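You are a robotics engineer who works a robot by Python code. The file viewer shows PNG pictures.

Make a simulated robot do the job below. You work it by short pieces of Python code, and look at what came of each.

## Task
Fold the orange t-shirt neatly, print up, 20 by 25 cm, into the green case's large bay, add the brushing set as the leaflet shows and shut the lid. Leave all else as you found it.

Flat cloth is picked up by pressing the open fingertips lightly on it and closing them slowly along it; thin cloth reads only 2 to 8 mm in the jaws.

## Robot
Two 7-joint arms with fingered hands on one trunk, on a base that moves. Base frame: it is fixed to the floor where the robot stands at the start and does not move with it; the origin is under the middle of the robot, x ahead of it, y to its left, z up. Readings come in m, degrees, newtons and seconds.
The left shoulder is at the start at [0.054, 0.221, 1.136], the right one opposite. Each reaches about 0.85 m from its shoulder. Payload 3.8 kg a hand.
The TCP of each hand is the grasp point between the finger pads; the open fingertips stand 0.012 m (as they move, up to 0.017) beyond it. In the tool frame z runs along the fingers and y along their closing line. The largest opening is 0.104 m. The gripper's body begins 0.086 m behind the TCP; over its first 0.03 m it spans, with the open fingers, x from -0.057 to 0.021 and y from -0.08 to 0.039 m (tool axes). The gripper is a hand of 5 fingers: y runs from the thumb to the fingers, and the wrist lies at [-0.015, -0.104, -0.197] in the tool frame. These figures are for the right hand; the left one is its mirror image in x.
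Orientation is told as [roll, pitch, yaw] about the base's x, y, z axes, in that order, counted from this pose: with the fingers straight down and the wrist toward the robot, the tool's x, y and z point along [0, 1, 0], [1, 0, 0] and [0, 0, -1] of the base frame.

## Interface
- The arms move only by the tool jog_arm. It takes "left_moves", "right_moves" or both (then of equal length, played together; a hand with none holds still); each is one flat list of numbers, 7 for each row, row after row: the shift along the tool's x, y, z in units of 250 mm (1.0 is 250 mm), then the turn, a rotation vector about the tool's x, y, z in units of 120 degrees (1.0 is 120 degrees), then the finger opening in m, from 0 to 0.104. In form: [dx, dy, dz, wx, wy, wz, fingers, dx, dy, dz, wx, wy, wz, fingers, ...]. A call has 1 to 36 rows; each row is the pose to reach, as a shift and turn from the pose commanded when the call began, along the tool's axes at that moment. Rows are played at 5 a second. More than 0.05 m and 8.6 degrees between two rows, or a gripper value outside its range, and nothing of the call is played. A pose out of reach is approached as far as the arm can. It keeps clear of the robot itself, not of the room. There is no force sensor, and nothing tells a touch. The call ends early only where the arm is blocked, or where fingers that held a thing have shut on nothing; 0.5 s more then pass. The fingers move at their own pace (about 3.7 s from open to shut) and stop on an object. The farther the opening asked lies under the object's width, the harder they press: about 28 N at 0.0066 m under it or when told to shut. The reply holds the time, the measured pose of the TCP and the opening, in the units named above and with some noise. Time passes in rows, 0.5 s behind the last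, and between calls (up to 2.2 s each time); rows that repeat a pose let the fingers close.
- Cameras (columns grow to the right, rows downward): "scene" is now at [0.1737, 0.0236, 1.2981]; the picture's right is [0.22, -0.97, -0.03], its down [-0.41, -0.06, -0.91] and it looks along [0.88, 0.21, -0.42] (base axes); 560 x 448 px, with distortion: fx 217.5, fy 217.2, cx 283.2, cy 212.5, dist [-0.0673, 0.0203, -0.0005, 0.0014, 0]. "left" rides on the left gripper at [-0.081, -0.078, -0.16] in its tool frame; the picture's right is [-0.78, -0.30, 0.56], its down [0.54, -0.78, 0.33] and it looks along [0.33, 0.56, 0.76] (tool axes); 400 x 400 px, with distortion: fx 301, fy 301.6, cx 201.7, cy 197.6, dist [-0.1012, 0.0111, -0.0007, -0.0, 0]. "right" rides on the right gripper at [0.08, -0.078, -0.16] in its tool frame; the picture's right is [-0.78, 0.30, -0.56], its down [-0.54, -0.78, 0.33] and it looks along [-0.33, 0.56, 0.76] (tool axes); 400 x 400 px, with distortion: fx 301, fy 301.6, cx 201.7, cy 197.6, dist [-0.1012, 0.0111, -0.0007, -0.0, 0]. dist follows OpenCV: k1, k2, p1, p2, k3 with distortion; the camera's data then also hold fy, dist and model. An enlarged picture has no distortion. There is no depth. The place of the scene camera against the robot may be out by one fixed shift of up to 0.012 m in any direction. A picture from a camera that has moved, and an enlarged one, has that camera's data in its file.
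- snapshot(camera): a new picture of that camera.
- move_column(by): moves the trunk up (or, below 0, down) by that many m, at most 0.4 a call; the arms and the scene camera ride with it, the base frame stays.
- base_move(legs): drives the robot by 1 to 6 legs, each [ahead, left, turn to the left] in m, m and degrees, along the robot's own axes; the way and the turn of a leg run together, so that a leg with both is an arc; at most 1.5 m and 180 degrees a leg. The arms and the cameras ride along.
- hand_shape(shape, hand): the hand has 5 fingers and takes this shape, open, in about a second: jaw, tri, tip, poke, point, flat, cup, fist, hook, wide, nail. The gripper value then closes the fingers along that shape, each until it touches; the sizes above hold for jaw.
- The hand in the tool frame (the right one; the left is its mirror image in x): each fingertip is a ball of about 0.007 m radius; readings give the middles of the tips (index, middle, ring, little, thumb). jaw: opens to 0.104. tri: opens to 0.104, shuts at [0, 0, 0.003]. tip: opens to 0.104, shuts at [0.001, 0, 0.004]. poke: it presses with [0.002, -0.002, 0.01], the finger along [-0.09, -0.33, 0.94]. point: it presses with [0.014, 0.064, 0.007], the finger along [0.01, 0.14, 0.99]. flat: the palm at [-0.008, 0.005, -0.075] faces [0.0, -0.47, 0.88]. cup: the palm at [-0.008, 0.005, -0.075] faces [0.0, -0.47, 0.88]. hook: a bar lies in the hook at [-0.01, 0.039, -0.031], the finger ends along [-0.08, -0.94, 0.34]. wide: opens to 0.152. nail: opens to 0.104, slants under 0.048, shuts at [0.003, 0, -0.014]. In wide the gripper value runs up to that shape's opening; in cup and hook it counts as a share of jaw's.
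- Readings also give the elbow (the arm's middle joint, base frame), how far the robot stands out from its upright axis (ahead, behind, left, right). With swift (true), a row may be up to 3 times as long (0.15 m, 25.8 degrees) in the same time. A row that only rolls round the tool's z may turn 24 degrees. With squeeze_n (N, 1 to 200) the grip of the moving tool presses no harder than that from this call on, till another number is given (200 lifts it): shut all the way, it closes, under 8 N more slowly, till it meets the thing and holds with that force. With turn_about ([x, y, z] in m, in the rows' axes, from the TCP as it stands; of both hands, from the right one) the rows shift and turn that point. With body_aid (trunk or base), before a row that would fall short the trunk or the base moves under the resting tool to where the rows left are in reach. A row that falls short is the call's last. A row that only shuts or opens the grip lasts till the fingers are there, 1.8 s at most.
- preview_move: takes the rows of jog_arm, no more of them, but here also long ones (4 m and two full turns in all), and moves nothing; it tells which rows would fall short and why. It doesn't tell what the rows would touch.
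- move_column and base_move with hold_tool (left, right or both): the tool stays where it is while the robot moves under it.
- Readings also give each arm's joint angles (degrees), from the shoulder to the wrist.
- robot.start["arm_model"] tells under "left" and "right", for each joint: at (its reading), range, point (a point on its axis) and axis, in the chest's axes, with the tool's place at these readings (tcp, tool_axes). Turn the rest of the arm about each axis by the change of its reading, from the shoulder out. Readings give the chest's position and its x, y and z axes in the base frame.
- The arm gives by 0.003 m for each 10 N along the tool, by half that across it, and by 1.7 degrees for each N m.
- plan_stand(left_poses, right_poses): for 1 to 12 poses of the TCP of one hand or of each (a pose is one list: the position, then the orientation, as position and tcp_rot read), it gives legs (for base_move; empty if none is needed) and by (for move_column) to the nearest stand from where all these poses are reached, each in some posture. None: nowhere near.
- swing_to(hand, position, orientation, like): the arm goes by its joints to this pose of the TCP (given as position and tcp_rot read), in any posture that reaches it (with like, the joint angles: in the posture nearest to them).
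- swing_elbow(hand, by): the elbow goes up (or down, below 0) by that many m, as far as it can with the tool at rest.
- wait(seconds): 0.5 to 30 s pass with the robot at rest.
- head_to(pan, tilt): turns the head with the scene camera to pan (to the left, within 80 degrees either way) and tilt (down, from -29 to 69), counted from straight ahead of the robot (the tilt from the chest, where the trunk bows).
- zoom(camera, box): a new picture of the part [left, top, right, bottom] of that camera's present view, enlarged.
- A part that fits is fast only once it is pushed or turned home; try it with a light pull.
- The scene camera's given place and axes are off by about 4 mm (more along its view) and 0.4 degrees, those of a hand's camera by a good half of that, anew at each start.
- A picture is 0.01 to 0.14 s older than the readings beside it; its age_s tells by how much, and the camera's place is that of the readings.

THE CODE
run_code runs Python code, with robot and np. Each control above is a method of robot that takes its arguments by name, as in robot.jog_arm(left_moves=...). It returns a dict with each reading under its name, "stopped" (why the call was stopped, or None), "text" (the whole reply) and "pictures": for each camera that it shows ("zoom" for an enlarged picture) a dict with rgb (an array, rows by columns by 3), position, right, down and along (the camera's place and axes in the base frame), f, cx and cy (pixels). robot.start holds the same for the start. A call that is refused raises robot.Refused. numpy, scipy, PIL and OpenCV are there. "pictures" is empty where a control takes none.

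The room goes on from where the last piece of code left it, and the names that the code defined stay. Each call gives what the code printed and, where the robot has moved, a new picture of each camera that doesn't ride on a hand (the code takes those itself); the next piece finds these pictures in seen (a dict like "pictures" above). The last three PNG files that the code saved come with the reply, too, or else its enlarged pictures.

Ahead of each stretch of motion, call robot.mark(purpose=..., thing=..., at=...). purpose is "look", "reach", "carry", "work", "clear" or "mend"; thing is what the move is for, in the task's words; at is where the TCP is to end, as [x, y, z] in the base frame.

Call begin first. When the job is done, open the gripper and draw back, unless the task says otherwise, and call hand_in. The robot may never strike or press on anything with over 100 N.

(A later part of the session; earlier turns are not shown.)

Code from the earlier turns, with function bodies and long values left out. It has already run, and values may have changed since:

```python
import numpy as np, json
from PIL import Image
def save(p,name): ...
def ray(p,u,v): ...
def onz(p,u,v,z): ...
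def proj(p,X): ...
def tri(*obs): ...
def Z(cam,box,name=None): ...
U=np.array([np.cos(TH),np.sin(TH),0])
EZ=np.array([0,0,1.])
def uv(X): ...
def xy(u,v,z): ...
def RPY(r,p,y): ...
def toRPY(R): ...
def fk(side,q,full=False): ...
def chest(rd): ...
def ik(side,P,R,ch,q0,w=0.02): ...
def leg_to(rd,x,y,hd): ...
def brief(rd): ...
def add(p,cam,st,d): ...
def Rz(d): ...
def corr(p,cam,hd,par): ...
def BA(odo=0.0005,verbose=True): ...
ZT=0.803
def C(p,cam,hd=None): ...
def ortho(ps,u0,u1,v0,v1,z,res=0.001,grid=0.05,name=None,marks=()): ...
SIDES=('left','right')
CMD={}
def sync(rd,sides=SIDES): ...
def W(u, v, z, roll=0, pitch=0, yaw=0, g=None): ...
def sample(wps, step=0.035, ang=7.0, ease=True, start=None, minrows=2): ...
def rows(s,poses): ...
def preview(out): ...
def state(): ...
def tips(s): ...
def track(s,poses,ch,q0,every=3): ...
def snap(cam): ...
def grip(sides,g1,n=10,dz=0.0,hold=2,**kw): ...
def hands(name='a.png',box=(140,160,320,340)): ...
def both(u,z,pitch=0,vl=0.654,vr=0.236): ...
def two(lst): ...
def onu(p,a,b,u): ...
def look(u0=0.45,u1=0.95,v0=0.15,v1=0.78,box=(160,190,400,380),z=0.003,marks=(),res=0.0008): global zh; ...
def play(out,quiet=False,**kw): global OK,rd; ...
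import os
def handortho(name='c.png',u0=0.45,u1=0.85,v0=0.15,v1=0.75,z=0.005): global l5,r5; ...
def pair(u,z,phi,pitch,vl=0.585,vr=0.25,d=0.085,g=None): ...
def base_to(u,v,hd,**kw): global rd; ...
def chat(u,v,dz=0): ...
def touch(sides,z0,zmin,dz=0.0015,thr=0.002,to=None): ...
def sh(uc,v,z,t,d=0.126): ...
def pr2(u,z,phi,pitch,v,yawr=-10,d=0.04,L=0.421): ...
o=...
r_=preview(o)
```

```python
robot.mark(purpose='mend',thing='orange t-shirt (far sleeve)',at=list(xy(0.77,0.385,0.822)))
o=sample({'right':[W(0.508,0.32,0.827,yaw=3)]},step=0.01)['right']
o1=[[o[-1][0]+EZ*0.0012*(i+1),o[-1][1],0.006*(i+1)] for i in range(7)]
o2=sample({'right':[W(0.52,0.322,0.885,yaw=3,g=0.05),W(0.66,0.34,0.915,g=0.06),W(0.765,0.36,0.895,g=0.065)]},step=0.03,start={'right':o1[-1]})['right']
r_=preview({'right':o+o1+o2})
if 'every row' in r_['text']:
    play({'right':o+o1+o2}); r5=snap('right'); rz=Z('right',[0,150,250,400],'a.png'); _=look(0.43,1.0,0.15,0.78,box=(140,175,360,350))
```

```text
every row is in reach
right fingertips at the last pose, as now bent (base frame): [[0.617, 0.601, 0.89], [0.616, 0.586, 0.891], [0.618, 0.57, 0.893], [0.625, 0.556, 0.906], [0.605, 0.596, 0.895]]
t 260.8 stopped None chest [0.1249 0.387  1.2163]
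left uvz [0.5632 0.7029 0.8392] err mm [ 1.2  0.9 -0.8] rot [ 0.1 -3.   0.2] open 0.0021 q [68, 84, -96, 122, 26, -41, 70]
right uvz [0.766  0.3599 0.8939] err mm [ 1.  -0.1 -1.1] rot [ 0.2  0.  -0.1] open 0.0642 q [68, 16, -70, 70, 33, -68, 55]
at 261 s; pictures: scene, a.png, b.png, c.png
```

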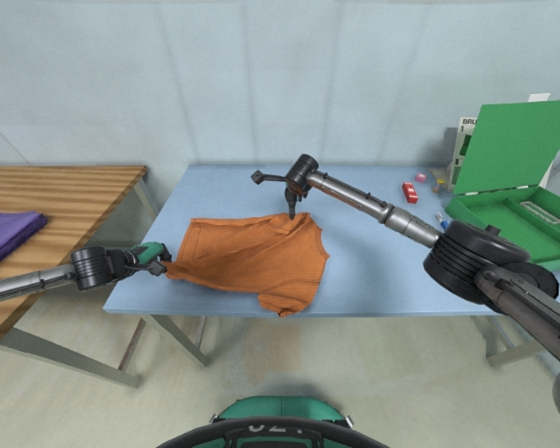

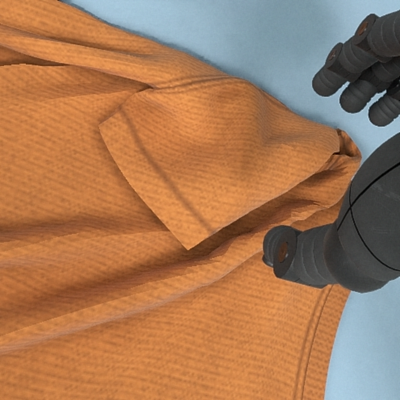

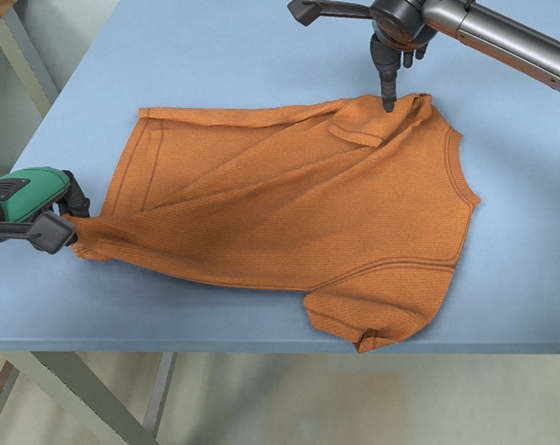

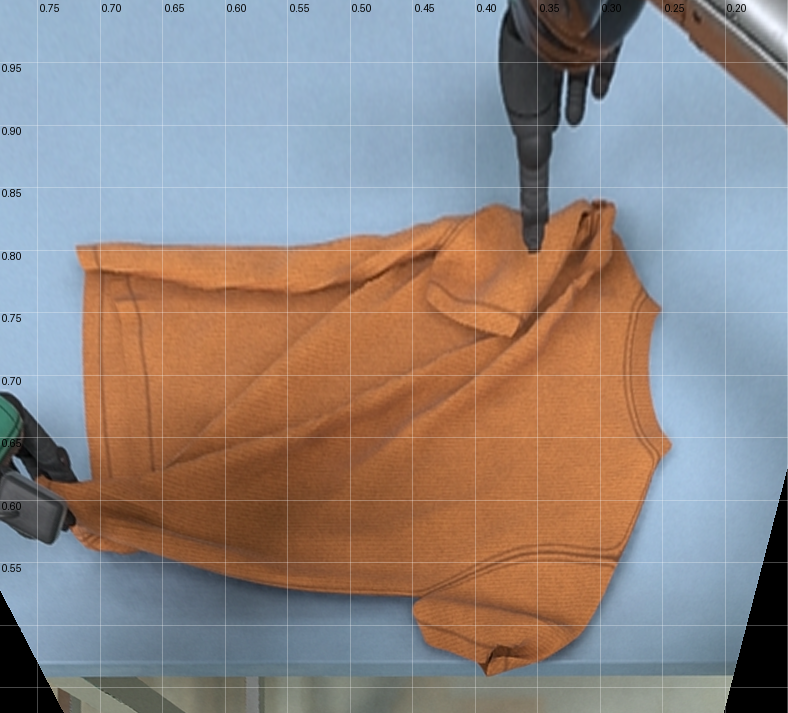

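```python
sz=Z('scene',[260,200,320,245],'b.png'); rz2=Z('right',[40,180,180,320],'a.png')
```

```text
at 261 s; pictures: b.png, a.png
```

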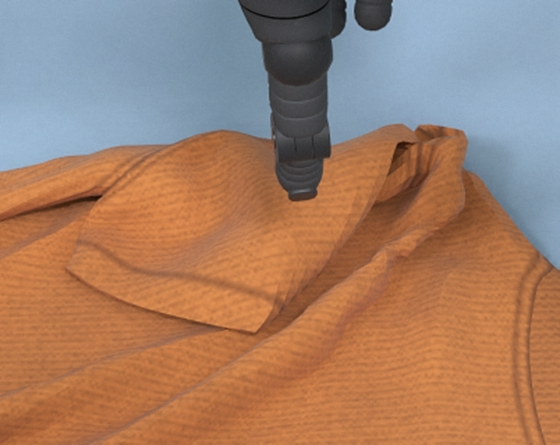

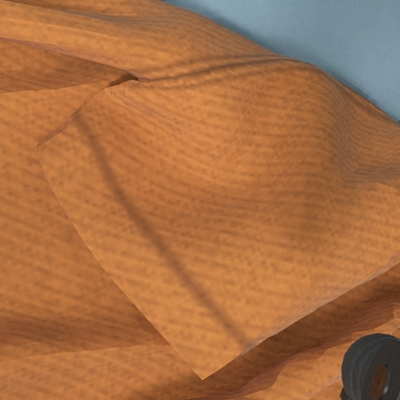

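```python
for n,a,b in [('outer tip',(257,333),(203,379)),('inner tip',(66,268),(38,147)),('armpit',(103,196),(138,78)),('stitch outer',(277,302),(250,345)),('stitch inner',(78,242),(76,115))]:
    X,e=tri((C(sz,'scene'),*a),(C(rz2,'right'),*b)); print(n,uv(X),e)
print('shoulder',uv(tri((C(sz,'scene'),415,130),(C(rz,'right'),338,130))[0]))
```

```text
outer tip [0.72   0.3711 0.8163] [0.0008, 0.0008]
inner tip [0.7575 0.4404 0.8094] [0.0009, 0.0009]
armpit [0.7864 0.4281 0.8177] [0.001, 0.001]
stitch outer [0.7325 0.3637 0.8188] [0.0006, 0.0006]
stitch inner [0.7705 0.4368 0.8096] [0.0009, 0.0009]
shoulder [0.8289 0.3082 0.8129]
at 261 s; pictures: none, as the robot has not moved
```

```python
o=sample({'right':[W(0.75,0.392,0.85,pitch=-6,g=0.044),W(0.7485,0.396,0.8195,pitch=-6,g=0.042)]},step=0.015)
play(o); print(tips('right')); a=Z('right',[60,150,280,370])
grip(['right'],0.0,n=10,dz=-0.002); print(tips('right')); b=Z('right',[60,150,280,370])
Image.fromarray(np.hstack([a['rgb'],b['rgb']])).save('a.png')
```

```text
t 262.7 stopped None chest [0.1251 0.3871 1.2158]
left uvz [0.5632 0.7031 0.8392] err mm [ 1.2  1.1 -0.8] rot [ 0.1 -3.   0.2] open 0.0021 q [68, 84, -96, 122, 27, -41, 70]
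right uvz [0.7494 0.3967 0.8183] err mm [ 0.9  0.7 -1.2] rot [ 0.1 -5.9 -0.2] open 0.0431 q [62, 12, -76, 67, 19, -61, 67]
[[0.7775 0.4025 0.8171]
 [0.7776 0.3854 0.8173]
 [0.7773 0.3686 0.82  ]
 [0.7781 0.3533 0.8334]
 [0.721  0.3968 0.8123]]
t 266.5 stopped None chest [0.1249 0.3871 1.2158]
left uvz [0.5632 0.703  0.8392] err mm [ 1.2  1.  -0.8] rot [ 0.1 -3.   0.2] open 0.0021 q [68, 84, -96, 122, 27, -41, 70]
right uvz [0.7503 0.3964 0.8164] err mm [ 1.8  0.4 -1.1] rot [ 0.1 -5.9 -0.2] open 0.0044 q [61, 11, -76, 67, 19, -60, 67]
[[0.7619 0.4092 0.8137]
 [0.7584 0.3856 0.8141]
 [0.7563 0.3681 0.8165]
 [0.7569 0.3542 0.8287]
 [0.7527 0.3985 0.8174]]
at 267 s; pictures: scene, a.png
```

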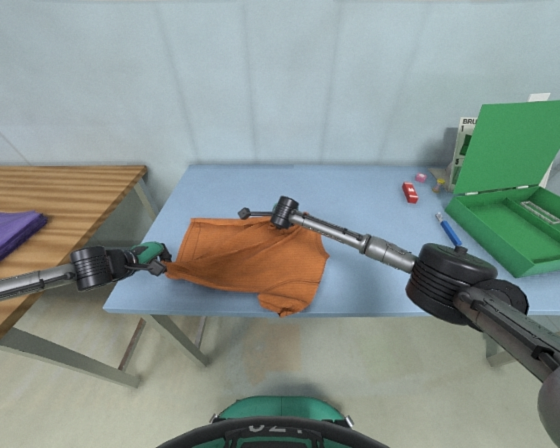

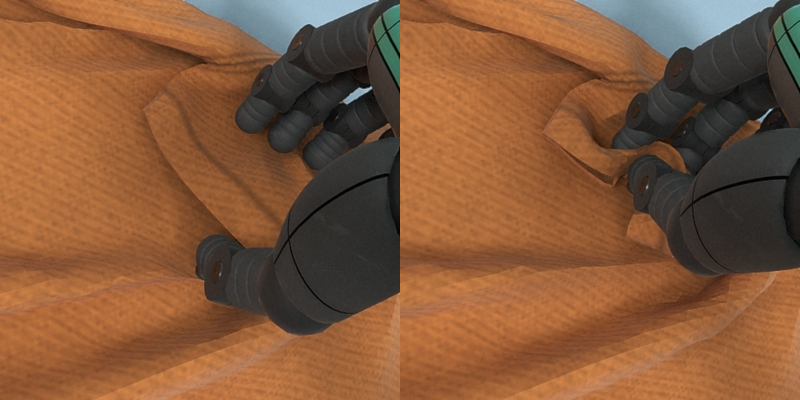

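```python
o=sample({'right':[W(0.755,0.396,0.85,pitch=-6),W(0.80,0.395,0.91,pitch=-8),W(0.80,0.392,0.955,pitch=-10)]},step=0.014)
play(o); rz=Z('right',[0,130,300,400],'a.png'); _=look(0.43,1.0,0.15,0.78,box=(160,150,360,330))
```

```text
t 269.8 stopped None chest [0.1251 0.3871 1.2159]
left uvz [0.5632 0.703  0.8391] err mm [ 1.2  1.  -0.9] rot [ 0.1 -3.   0.2] open 0.0021 q [68, 84, -96, 122, 27, -41, 70]
right uvz [0.8017 0.392  0.9539] err mm [ 1.7  0.  -1.1] rot [ 0.2 -9.9 -0.1] open 0.0017 q [73, 11, -70, 68, 26, -67, 58]
at 270 s; pictures: scene, a.png, b.png, c.png
```

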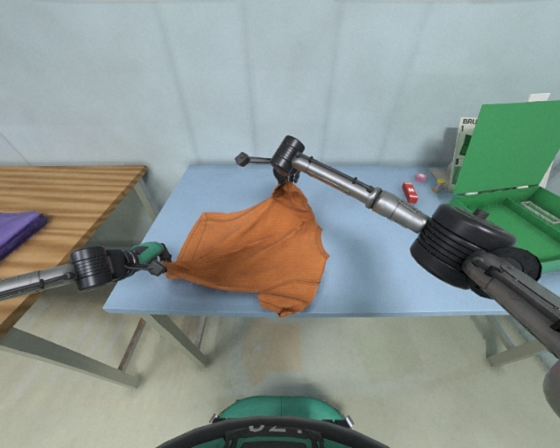

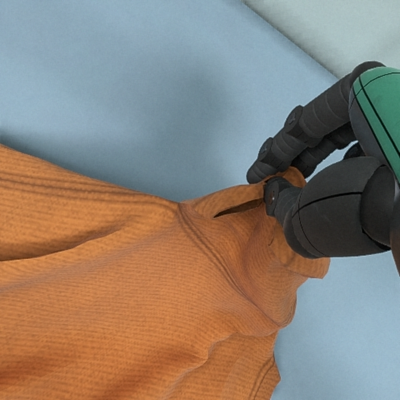

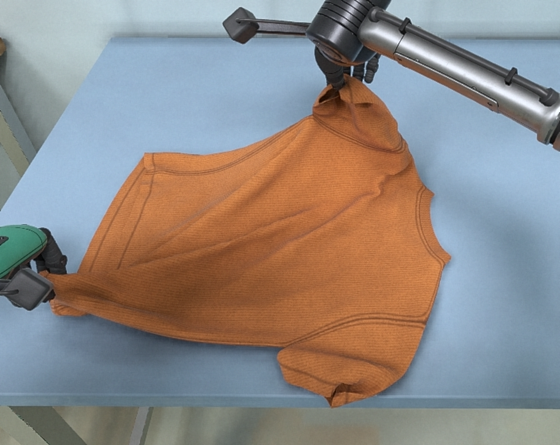

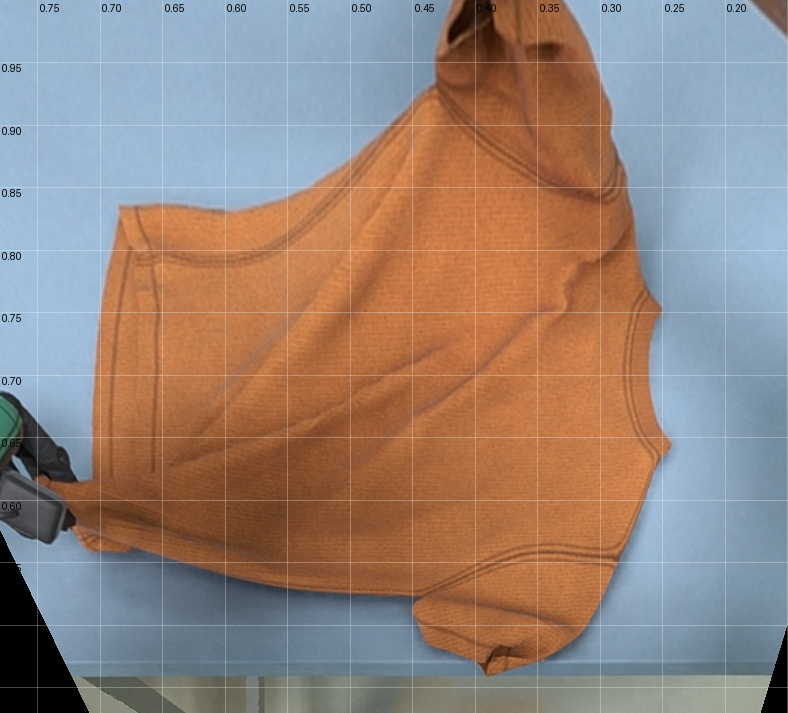

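```python
robot.mark(purpose='work',thing='orange t-shirt (fold the far side in)',at=list(xy(0.675,0.392,0.83)))
o=sample({'right':[W(0.775,0.394,0.938,pitch=-12),W(0.72,0.396,0.88,pitch=-15),W(0.678,0.396,0.836,pitch=-18)]},step=0.014)
play(o); rz=Z('right',[0,100,300,400],'a.png'); _=look(0.43,1.0,0.15,0.78,box=(160,175,360,335))
```

```text
t 273.7 stopped None chest [0.1251 0.3871 1.2158]
left uvz [0.5632 0.703  0.8391] err mm [ 1.2  1.  -0.9] rot [ 0.1 -3.   0.2] open 0.0021 q [68, 84, -96, 122, 27, -41, 70]
right uvz [0.6794 0.3963 0.8349] err mm [ 1.4  0.3 -1.1] rot [  0.1 -17.7  -0.1] open 0.0017 q [56, 22, -82, 93, 0, -71, 83]
at 274 s; pictures: scene, a.png, b.png, c.png
```

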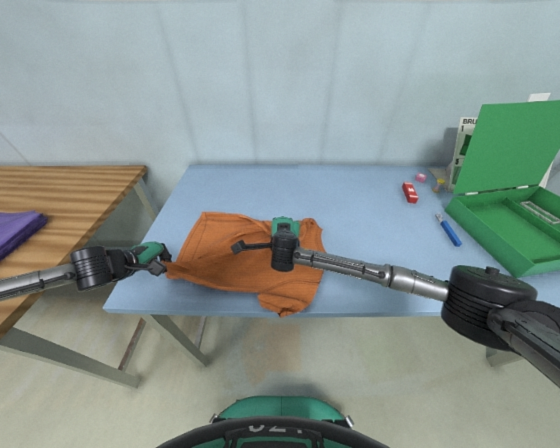

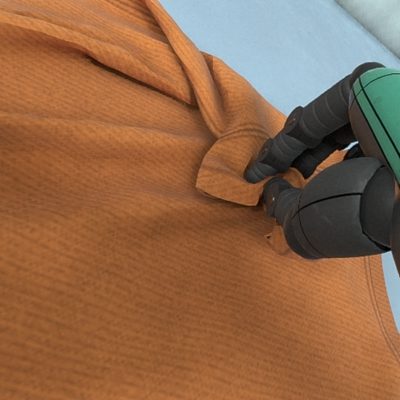

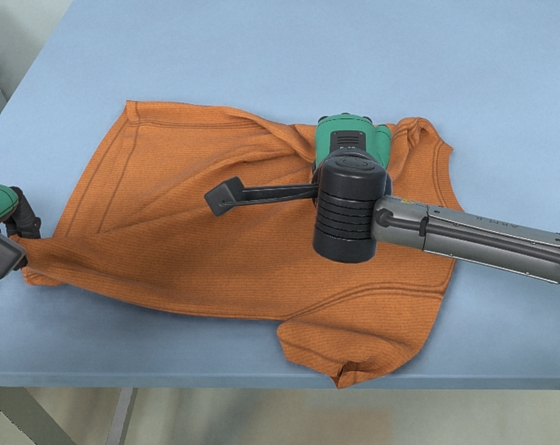

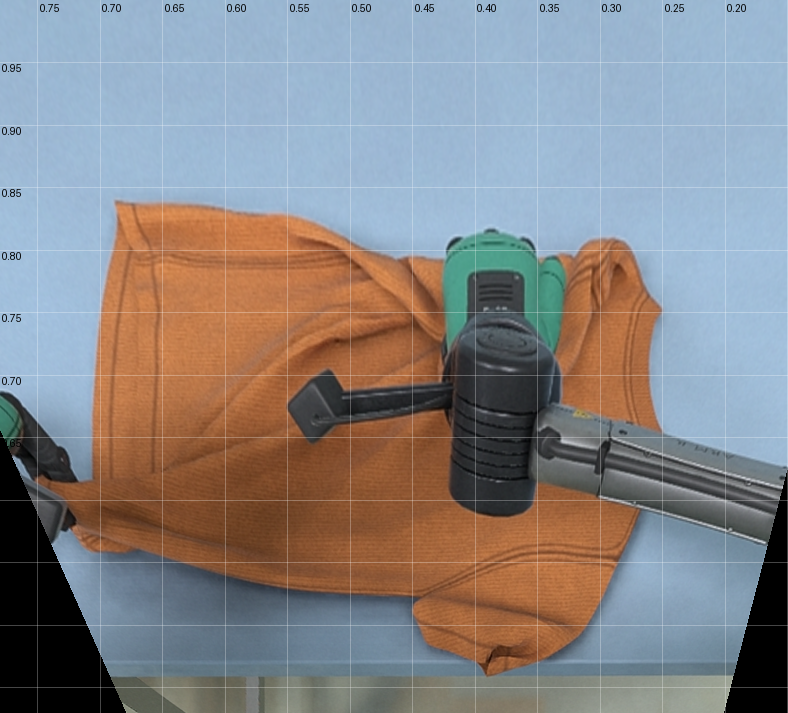

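```python
robot.mark(purpose='reach',thing='orange t-shirt (far hem corner)',at=list(xy(0.82,0.665,0.815)))
o=sample({'left':[W(0.552,0.703,0.826,pitch=-5)]},step=0.01)['left']
o1=[[o[-1][0]+EZ*0.0012*(i+1)-U*0.001*(i+1),o[-1][1],0.006*(i+1)] for i in range(8)]
o2=sample({'left':[W(0.548,0.725,0.875,pitch=-4,g=0.048),W(0.66,0.73,0.92,g=0.046),W(0.76,0.72,0.91,g=0.044)]},step=0.03,start={'left':o1[-1]})['left']
r_=preview({'left':o+o1+o2})
if 'every row' in r_['text']:
    play({'left':o+o1+o2}); l5=snap('left'); lz=Z('left',[150,100,400,400],'a.png'); _=look(0.43,1.0,0.15,0.78,box=(140,185,290,315))
```

```text
every row is in reach
left fingertips at the last pose, as now bent (base frame): [[0.491, 0.929, 0.905], [0.484, 0.945, 0.906], [0.474, 0.958, 0.909], [0.471, 0.974, 0.921], [0.486, 0.936, 0.912]]
t 278.8 stopped None chest [0.125  0.3871 1.2164]
left uvz [0.7615 0.7203 0.9086] err mm [ 1.5  0.3 -1.4] rot [-0.3  0.1  0.1] open 0.0435 q [82, 56, -90, 78, 66, -46, 32]
right uvz [0.6797 0.3966 0.8352] err mm [ 1.7  0.6 -0.8] rot [  0.1 -17.7  -0.1] open 0.0017 q [56, 22, -82, 93, 0, -71, 83]
at 279 s; pictures: scene, a.png, b.png, c.png
```

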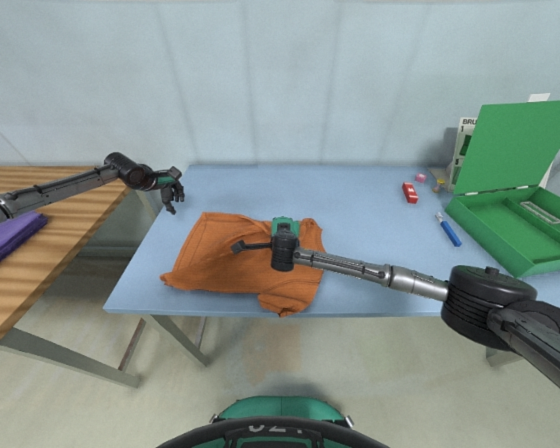

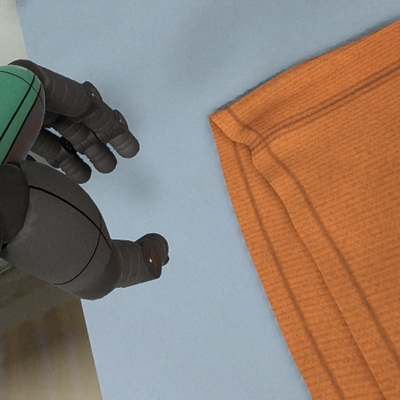

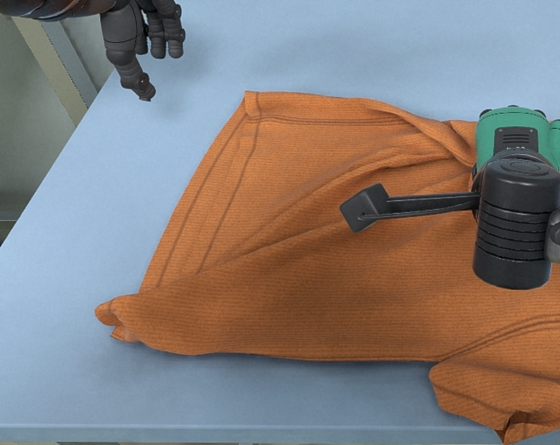

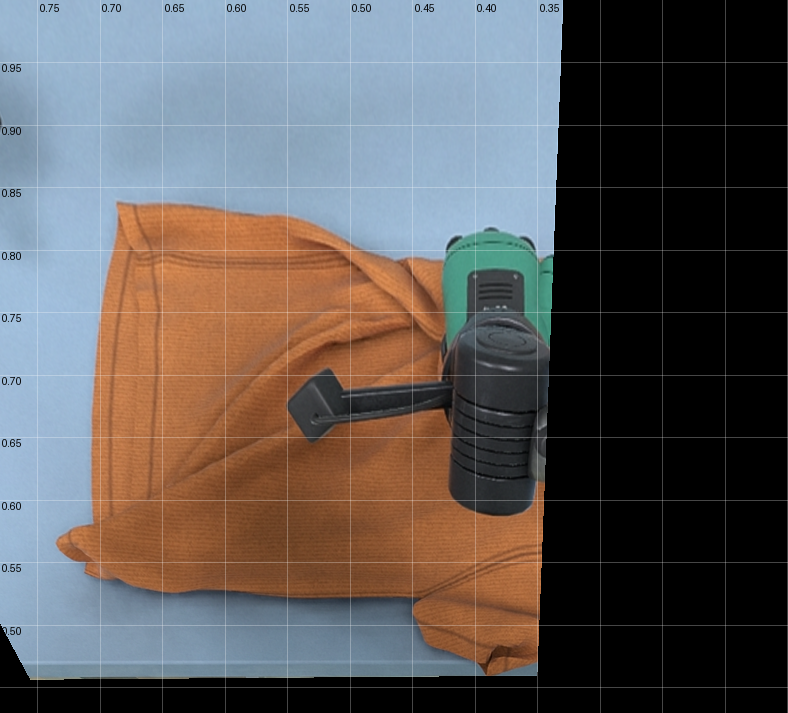

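```python
o=sample({'left':[W(0.81,0.675,0.865,pitch=1,g=0.037),W(0.826,0.663,0.835,pitch=1.5,g=0.035)]},step=0.025)
play(o,quiet=True)
touch(['left'],0.8145,0.807,thr=0.0014)
a=Z('left',[130,150,330,350])
grip(['left'],0.0,n=10)
b=Z('left',[130,150,330,350]); Image.fromarray(np.hstack([a['rgb'],b['rgb']])).save('a.png')
```

```text
left cmd 0.8145 lag 0.9 tipz [0.8104 0.8106 0.8131] open 0.0365
left cmd 0.8130 lag 2.6 tipz [0.8106 0.8107 0.8135] open 0.0346
t 285.5 stopped None chest [0.1241 0.3868 1.2163]
left uvz [0.8276 0.6622 0.8149] err mm [ 1.6 -0.8  1.9] rot [-0.1  1.2 -0.1] open 0.0049 q [74, 28, -87, 41, 71, -38, 21]
right uvz [0.6792 0.3964 0.836 ] err mm [1.2 0.4 0. ] rot [  0.1 -17.7  -0.1] open 0.0017 q [56, 22, -82, 93, 0, -71, 83]
at 286 s; pictures: scene, a.png
```

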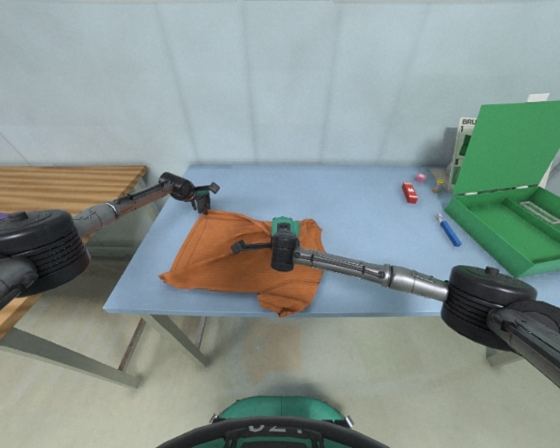

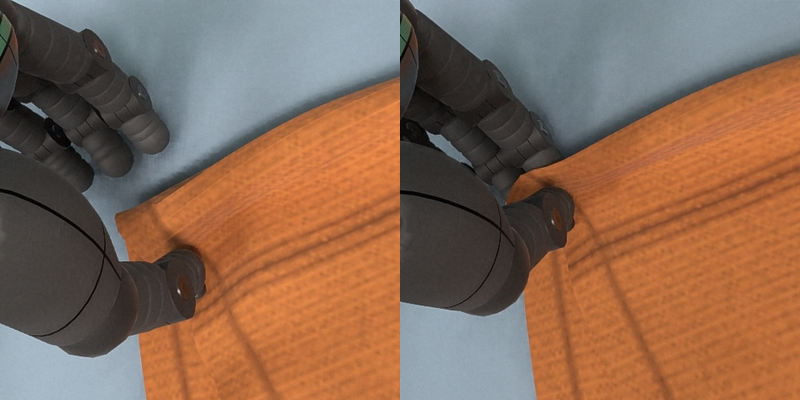

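```python
robot.mark(purpose='work',thing='orange t-shirt (fold the far side in)',at=list(xy(0.742,0.672,0.824)))
o=sample({'left':[W(0.822,0.665,0.836,pitch=-3),W(0.79,0.67,0.858,pitch=-14),W(0.76,0.672,0.843,pitch=-24),W(0.742,0.672,0.826,pitch=-30)]},step=0.01,ang=4)
play(o); l5=snap('left'); lz=Z('left',[130,80,400,350],'a.png'); _=look(0.43,1.0,0.15,0.78,box=(150,185,350,330))
```

```text
t 288.9 stopped None chest [0.1252 0.387  1.2148]
left uvz [0.7435 0.6723 0.8251] err mm [ 1.5  0.3 -0.9] rot [ -0.1 -29.8   0.1] open 0.0013 q [49, 57, -75, 90, -18, -32, 98]
right uvz [0.6797 0.3966 0.8356] err mm [ 1.7  0.6 -0.4] rot [  0.1 -17.7  -0.1] open 0.0017 q [56, 22, -82, 93, 0, -71, 83]
at 289 s; pictures: scene, a.png, b.png, c.png
```

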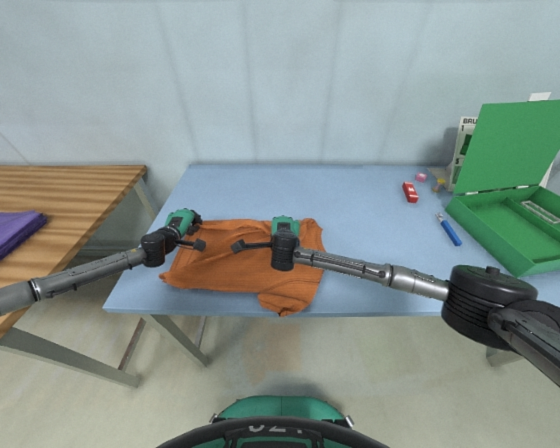

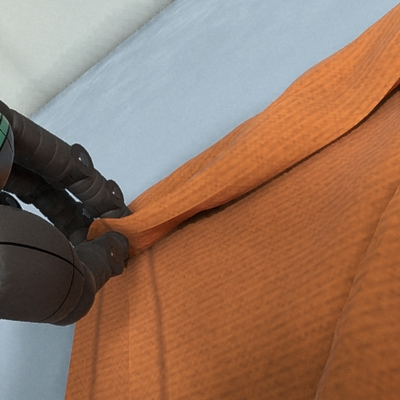

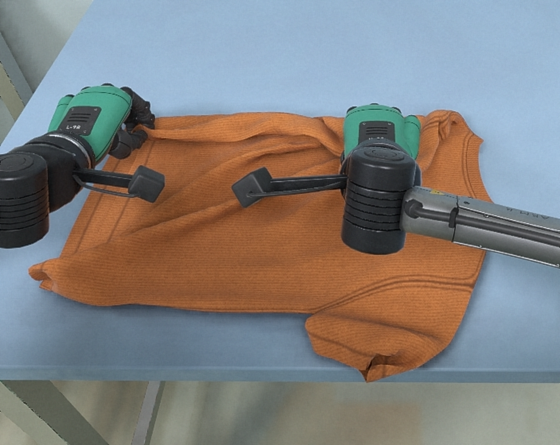

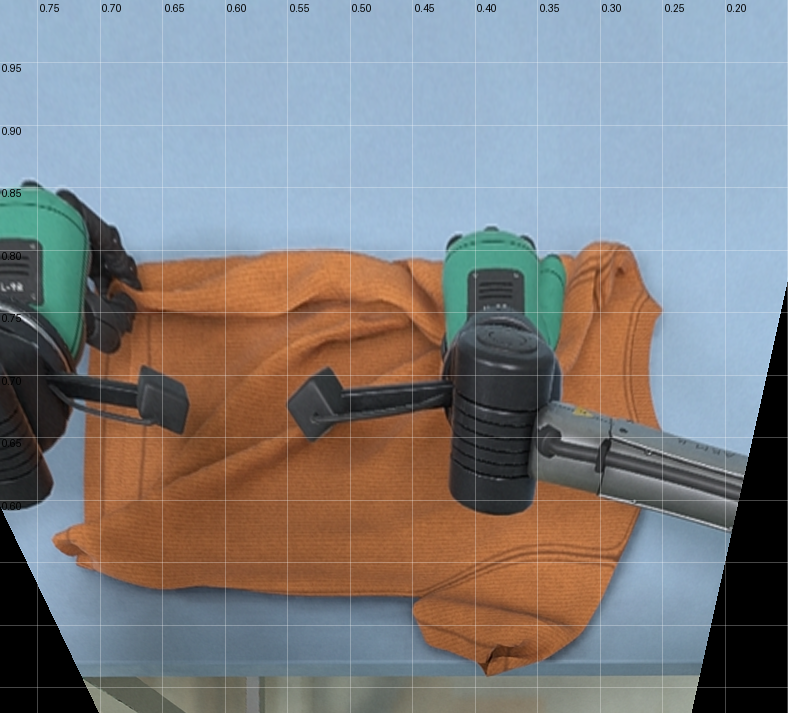

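```python
robot.mark(purpose='reach',thing='orange t-shirt (near hem corner and sleeve)',at=list(xy(0.545,0.68,0.815)))
L=[W(0.740,0.672,0.825,pitch=-30,g=0),W(0.738,0.672,0.825,pitch=-30,g=0)]; Rr=[W(0.674,0.396,0.831,pitch=-18,g=0),W(0.670,0.396,0.828,pitch=-18,g=0)]
for i in range(7):
    L.append(W(0.738-0.001*(i+1),0.672,0.825+0.0015*(i+1),pitch=-30,g=0.005*(i+1)))
    Rr.append(W(0.670-0.001*(i+1),0.396,0.828+0.001*(i+1),pitch=-18,g=0.005*(i+1)))
o2=sample({'left':[W(0.715,0.685,0.875,pitch=-26,g=0.04),W(0.62,0.72,0.905,pitch=-8,g=0.044),W(0.565,0.72,0.89,g=0.044)],'right':[W(0.65,0.392,0.88,pitch=-16,g=0.04),W(0.59,0.34,0.905,pitch=-5,g=0.04),W(0.55,0.30,0.89,g=0.04)]},step=0.03,start={'left':L[-1],'right':Rr[-1]})
o={'left':L+o2['left'],'right':Rr+o2['right']}
r_=preview(o)
if 'every row' in r_['text']:
    play(o); l5=snap('left'); r5=snap('right'); Image.fromarray(np.hstack([l5['rgb'],r5['rgb']])).save('a.png'); _=look(0.43,0.9,0.2,0.78,box=(150,190,350,335))
```

```text
every row is in reach
left fingertips at the last pose, as now bent (base frame): [[0.309, 0.863, 0.885], [0.298, 0.88, 0.886], [0.289, 0.894, 0.889], [0.287, 0.91, 0.902], [0.297, 0.866, 0.889]]
right fingertips at the last pose, as now bent (base frame): [[0.429, 0.474, 0.885], [0.438, 0.459, 0.883], [0.434, 0.441, 0.888], [0.441, 0.427, 0.901], [0.428, 0.463, 0.891]]
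t 293.2 stopped None chest [0.125  0.387  1.2154]
left uvz [0.5664 0.7208 0.8894] err mm [ 1.4  0.8 -0.6] rot [ 0.  -0.1 -0.1] open 0.0435 q [62, 88, -80, 124, 45, -45, 54]
right uvz [0.5515 0.3    0.889 ] err mm [ 1.5 -0.  -1. ] rot [ 0.1 -0.3  0.1] open 0.039 q [53, 46, -73, 127, 24, -85, 75]
at 293 s; pictures: scene, a.png, b.png, c.png
```

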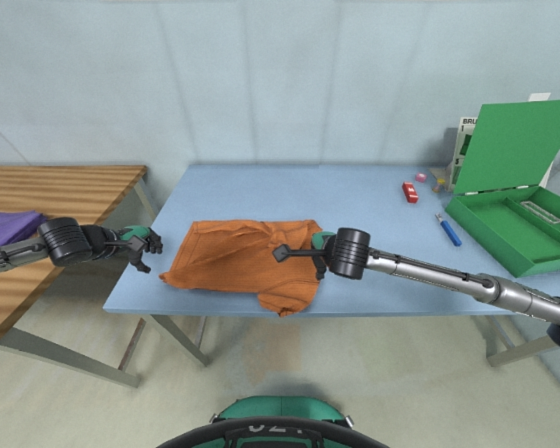

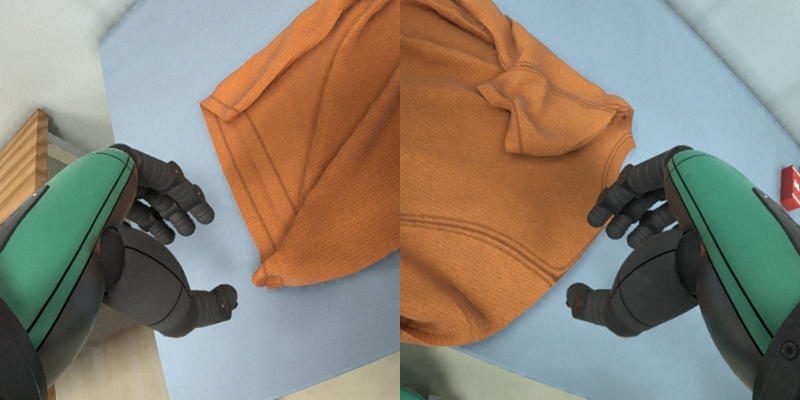

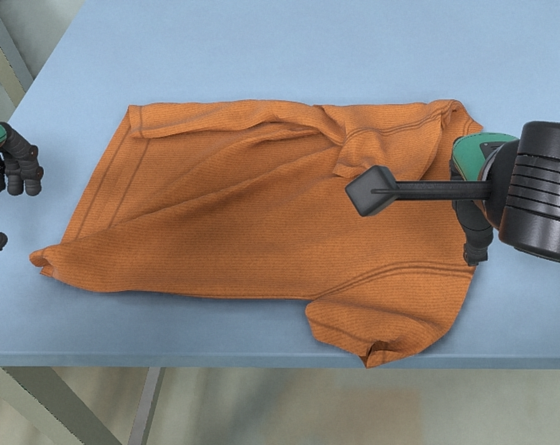

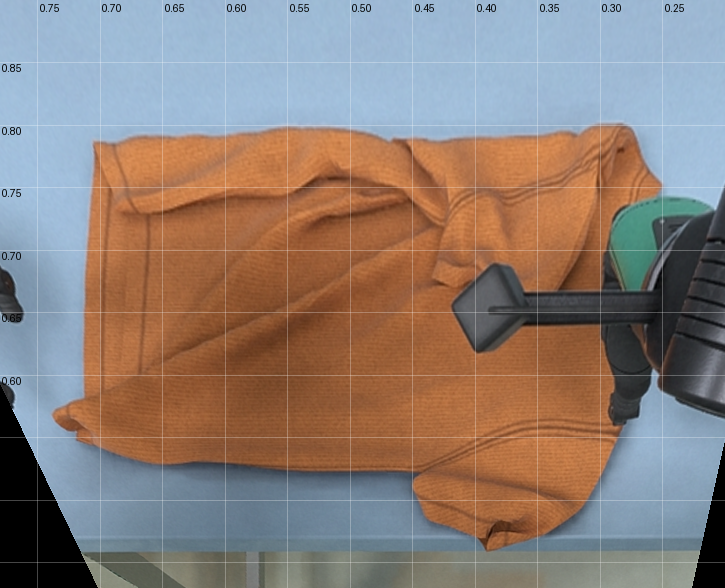

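```python
o=sample({'left':[W(0.538,0.683,0.845,pitch=-2,g=0.034)],'right':[W(0.502,0.362,0.848,yaw=-8,g=0.04)]},step=0.02)
r_=preview(o)
if 'every row' in r_['text']:
    play(o); l5=snap('left'); r5=snap('right'); _=hands('a.png',box=(130,130,380,380))
    _=ortho([C(l5,'left')],0.46,0.66,0.56,0.76,ZT+0.008,res=0.0005,name='/tmp/t1.png',marks=[(0.514,0.683),(0.562,0.677),(0.562,0.694)])
    _=ortho([C(r5,'right')],0.43,0.63,0.28,0.48,ZT+0.008,res=0.0005,name='/tmp/t2.png',marks=[(0.475,0.366),(0.529,0.364),(0.527,0.347)])
    Image.fromarray(np.hstack([np.array(Image.open('/tmp/t1.png'))[:400,:400],np.array(Image.open('/tmp/t2.png'))[:400,:400]])).save('b.png')
```

```text
every row is in reach
left fingertips at the last pose, as now bent (base frame): [[0.312, 0.827, 0.841], [0.307, 0.843, 0.841], [0.302, 0.86, 0.845], [0.298, 0.873, 0.857], [0.255, 0.814, 0.84]]
right fingertips at the last pose, as now bent (base frame): [[0.381, 0.52, 0.843], [0.384, 0.503, 0.843], [0.387, 0.486, 0.846], [0.393, 0.472, 0.859], [0.328, 0.503, 0.844]]
t 294.9 stopped None chest [0.1252 0.3872 1.215 ]
left uvz [0.5392 0.6833 0.8439] err mm [ 1.2  0.3 -1.1] rot [-0.2 -1.8  0.1] open 0.0348 q [56, 85, -84, 127, 26, -45, 71]
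right uvz [0.5042 0.3626 0.8471] err mm [ 2.2  0.6 -0.9] rot [ 0.   0.2 -8.2] open 0.039 q [48, 32, -80, 123, 12, -98, 89]
at 295 s; pictures: scene, t1.png, t2.png, b.png
```

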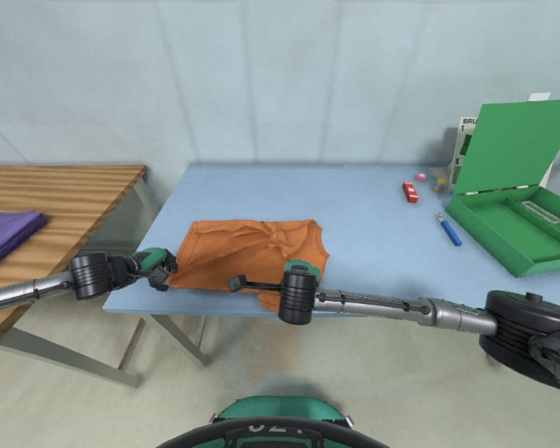

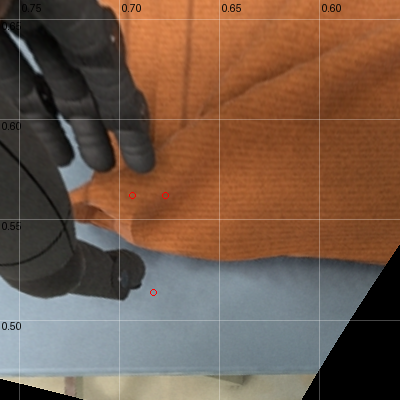

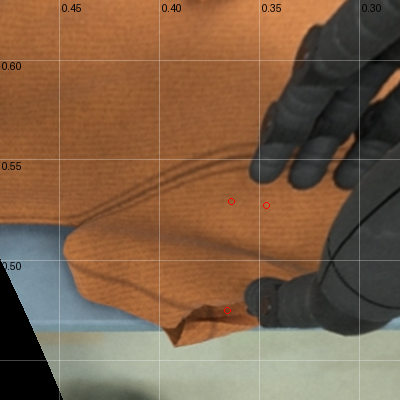

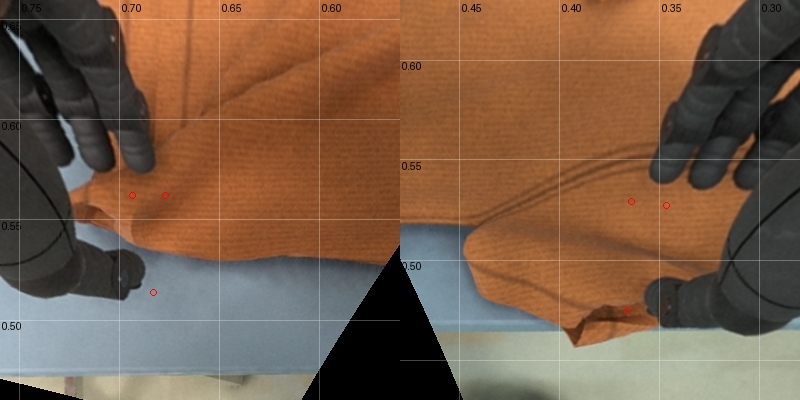

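```python
touch(SIDES,0.8155,0.807,thr=0.0008,to={'left':W(0.537,0.680,0.82,pitch=-4),'right':W(0.498,0.370,0.82,yaw=-8)})
robot.mark(purpose='work',thing='orange t-shirt (fold the near side in)',at=list(xy(0.645,0.68,0.826)))
grip(SIDES,0.0,n=10)
_=hands('a.png',box=(120,150,320,350))
```

```text
left cmd 0.8155 lag 0.6 tipz [0.8137 0.8149 0.8108] open 0.0348
right cmd 0.8155 lag -0.2 tipz [0.8104 0.8106 0.8122] open 0.039
left cmd 0.8140 lag 2.0 tipz [0.8135 0.8147 0.8107] open 0.035
right cmd 0.8140 lag -0.0 tipz [0.8092 0.8093 0.8108] open 0.039
left cmd 0.8140 lag 2.4 tipz [0.8139 0.8151 0.8112] open 0.0331
right cmd 0.8125 lag 0.7 tipz [0.8084 0.8085 0.81  ] open 0.0391
left cmd 0.8140 lag 2.0 tipz [0.8135 0.8147 0.8107] open 0.0357
right cmd 0.8110 lag 2.2 tipz [0.8085 0.8086 0.81  ] open 0.0401
t 303.1 stopped None chest [0.1241 0.3874 1.2154]
left uvz [0.5388 0.6809 0.8158] err mm [1.8 0.9 1.8] rot [-0.3 -4.2  0.1] open 0.0065 q [52, 83, -86, 125, 15, -43, 79]
right uvz [0.4995 0.3712 0.8129] err mm [1.5 1.2 1.9] rot [ 0.2 -0.1 -8.1] open 0.0059 q [46, 30, -84, 119, 8, -94, 91]
at 303 s; pictures: scene, a.png
```

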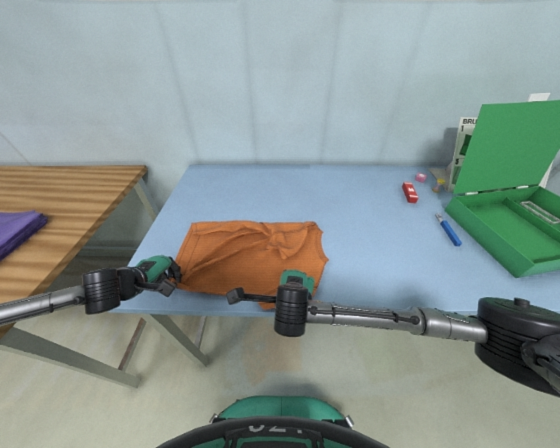

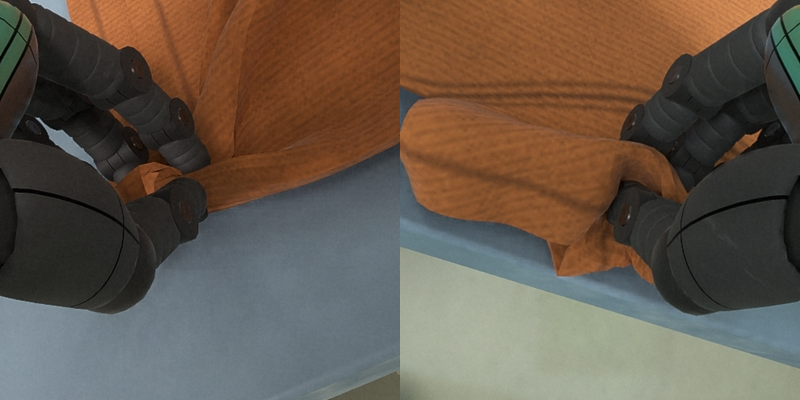

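```python
o=sample({'left':[W(0.542,0.682,0.838,pitch=0),W(0.572,0.684,0.862,pitch=8),W(0.598,0.684,0.848,pitch=16),W(0.616,0.684,0.829,pitch=22)],'right':[W(0.512,0.368,0.85,yaw=-6,pitch=2),W(0.572,0.366,0.90,yaw=-3,pitch=8),W(0.62,0.366,0.866,pitch=15),W(0.65,0.366,0.834,pitch=20)]},step=0.012,ang=4)
r_=preview(o)
if 'every row' in r_['text']:
    play(o); l5=snap('left'); r5=snap('right'); Image.fromarray(np.hstack([l5['rgb'],r5['rgb']])).save('a.png'); _=look(0.43,0.9,0.2,0.78,box=(150,190,350,335),z=0.008)
```

```text
every row is in reach
left fingertips at the last pose, as now bent (base frame): [[0.369, 0.844, 0.82], [0.359, 0.863, 0.822], [0.353, 0.878, 0.826], [0.353, 0.895, 0.836], [0.356, 0.846, 0.829]]
right fingertips at the last pose, as now bent (base frame): [[0.501, 0.57, 0.825], [0.504, 0.553, 0.828], [0.508, 0.537, 0.83], [0.519, 0.525, 0.842], [0.493, 0.562, 0.833]]
t 307.8 stopped None chest [0.1252 0.3871 1.2149]
left uvz [0.6176 0.6849 0.8284] err mm [ 1.6  0.9 -0.6] rot [-0.1 22.2 -0.2] open 0.0008 q [70, 61, -85, 93, 68, -62, 37]
right uvz [0.6519 0.3669 0.8333] err mm [ 1.9  0.9 -0.7] rot [-0.1 19.9  0. ] open 0.0023 q [60, 18, -69, 79, 43, -82, 55]
at 309 s; pictures: scene, a.png, b.png, c.png
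```

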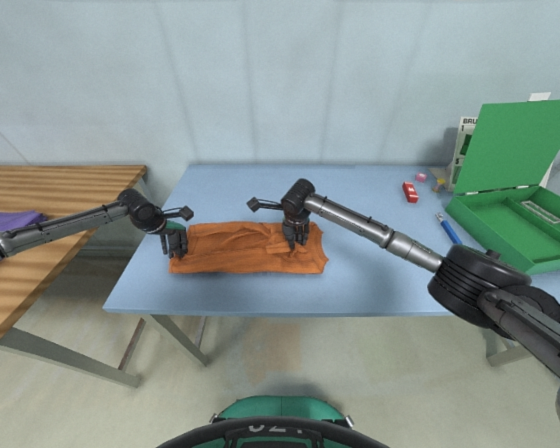

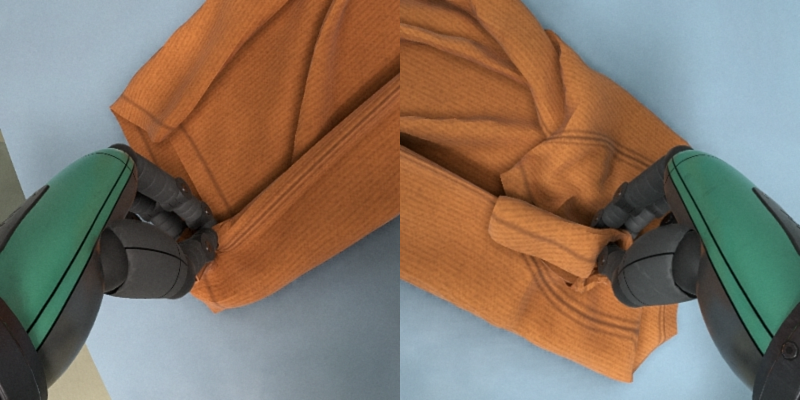

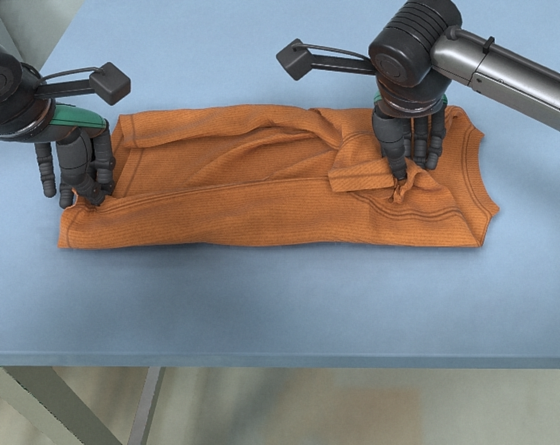

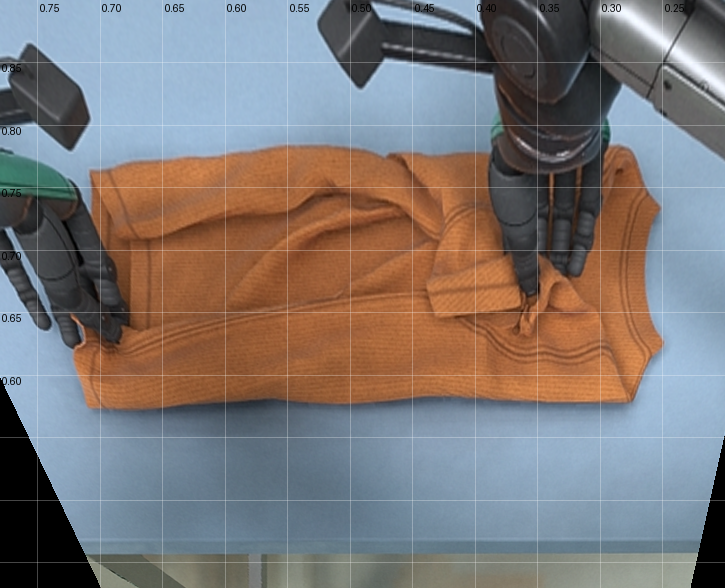

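```python
robot.mark(purpose='clear',thing='orange t-shirt',at=list(xy(0.70,0.60,0.93)))
L=[W(0.620,0.683,0.827,pitch=22,g=0),W(0.623,0.682,0.826,pitch=22,g=0)]; Rr=[W(0.653,0.366,0.833,pitch=20,g=0),W(0.656,0.366,0.832,pitch=20,g=0)]
for i in range(7):
    L.append(W(0.623+0.001*(i+1),0.682,0.826+0.0013*(i+1),pitch=22,g=0.005*(i+1)))
    Rr.append(W(0.656+0.001*(i+1),0.366,0.832+0.0013*(i+1),pitch=20,g=0.005*(i+1)))
o2=sample({'left':[W(0.645,0.682,0.88,pitch=18,g=0.036),W(0.68,0.66,0.925,pitch=4,yaw=-25,g=0.036)],'right':[W(0.675,0.36,0.885,pitch=17,g=0.036),W(0.60,0.21,0.925,pitch=3,yaw=30,g=0.036)]},step=0.03,start={'left':L[-1],'right':Rr[-1]})
o={'left':L+o2['left'],'right':Rr+o2['right']}
r_=preview(o)
if 'every row' in r_['text']:
    play(o); l5=snap('left'); r5=snap('right'); Image.fromarray(np.hstack([l5['rgb'],r5['rgb']])).save('a.png'); _=look(0.5,0.87,0.2,0.78,box=(160,190,350,310),z=0.008)
```

```text
every row is in reach
left fingertips at the last pose, as now bent (base frame): [[0.439, 0.841, 0.917], [0.429, 0.86, 0.922], [0.429, 0.876, 0.924], [0.434, 0.891, 0.936], [0.432, 0.844, 0.926]]
right fingertips at the last pose, as now bent (base frame): [[0.501, 0.408, 0.92], [0.517, 0.399, 0.917], [0.523, 0.383, 0.923], [0.534, 0.375, 0.936], [0.507, 0.397, 0.927]]
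t 314.1 stopped None chest [0.125  0.3872 1.2156]
left uvz [0.6816 0.6608 0.9241] err mm [ 1.6  0.8 -0.9] rot [ -0.2   4.  -25.1] open 0.0365 q [75, 64, -79, 95, 77, -51, 8]
right uvz [0.602  0.2101 0.9243] err mm [ 2.   0.1 -0.7] rot [-0.2  3.  29.9] open 0.0352 q [52, 62, -58, 118, 58, -61, 22]
at 314 s; pictures: scene, a.png, b.png, c.png
```

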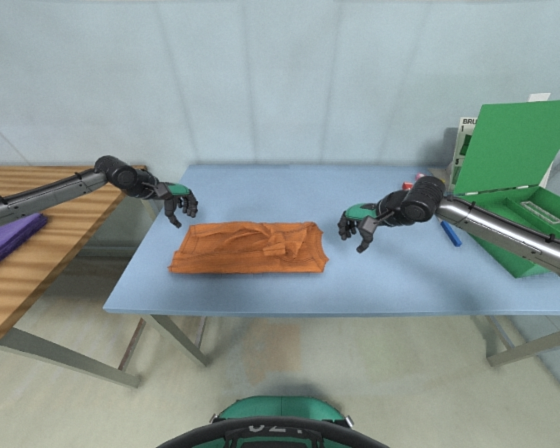

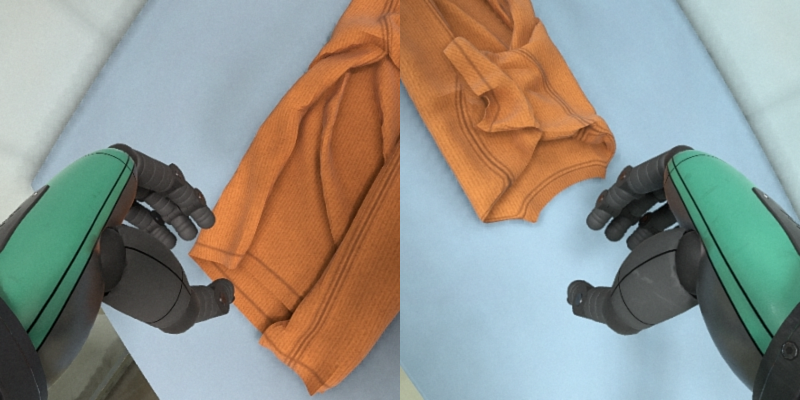

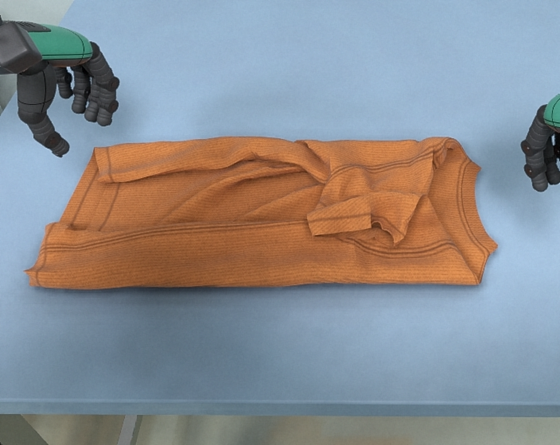

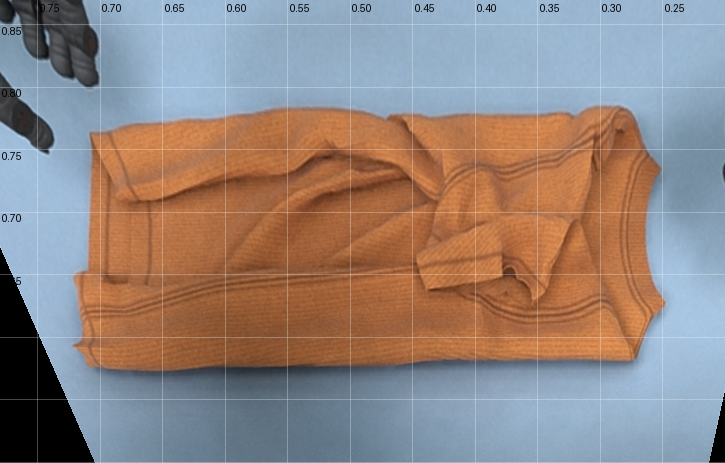

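```python
robot.mark(purpose='reach',thing='orange t-shirt (shoulder corners, to fold it in half)',at=list(xy(0.757,0.272,0.815)))
base_to(0.175,0.44,19.3)
print(uv(CMD['left'][0]),uv(CMD['right'][0]))
o=sample({'left':[W(0.75,0.42,0.90,yaw=-55,g=0.038),W(0.757,0.273,0.85,yaw=-68,g=0.038)],'right':[W(0.615,0.255,0.89,yaw=55,g=0.036),W(0.603,0.268,0.85,yaw=68,g=0.036)]},step=0.035)
st={s:o[s][-1] for s in SIDES}
def hf(v,z): return W(0.757,v+0.004,z,yaw=-68),W(0.603,v,z,yaw=68)
o2=sample(two([hf(0.268,0.812),hf(0.44,0.995),hf(0.53,0.995),hf(0.71,0.835)]),start=st)
r_=preview({s:o[s]+o2[s] for s in SIDES})
if 'every row' in r_['text']:
    play(o); l5=snap('left'); r5=snap('right'); _=hands('a.png',box=(110,130,360,380))
    def tipmarks(s): return [tuple(t[:2]) for t in tips(s)[[0,1,4]]]
    _=ortho([C(l5,'left')],0.66,0.86,0.19,0.39,ZT+0.008,res=0.0005,name='/tmp/t1.png',marks=tipmarks('left'))
    _=ortho([C(r5,'right')],0.51,0.71,0.17,0.37,ZT+0.008,res=0.0005,name='/tmp/t2.png',marks=tipmarks('right'))
    Image.fromarray(np.hstack([np.array(Image.open('/tmp/t1.png'))[:400,:400],np.array(Image.open('/tmp/t2.png'))[:400,:400]])).save('b.png'); os.remove('/tmp/t1.png'); os.remove('/tmp/t2.png')
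```

```text
base [0.1738 0.4394] 19.1 stopped None
[0.7233 0.7128 0.9246] [0.6423 0.2628 0.9246]
left hand would fall short: row 16, 17, 18 (row 16: joint 2 at its end (1 is at the shoulder); short by 0.007 m and 0.0 degrees; another posture of the arm reaches the last pose; with body_aid the robot looks for a place from which the rows are in reach)
left fingertips at the last pose, as now bent (base frame): [[0.491, 0.902, 0.83], [0.503, 0.913, 0.83], [0.515, 0.924, 0.834], [0.528, 0.932, 0.846], [0.461, 0.944, 0.831]]
right fingertips at the last pose, as now bent (base frame): [[0.329, 0.896, 0.83], [0.346, 0.895, 0.83], [0.363, 0.894, 0.834], [0.378, 0.895, 0.846], [0.333, 0.844, 0.831]]
at 316 s; pictures: scene
```

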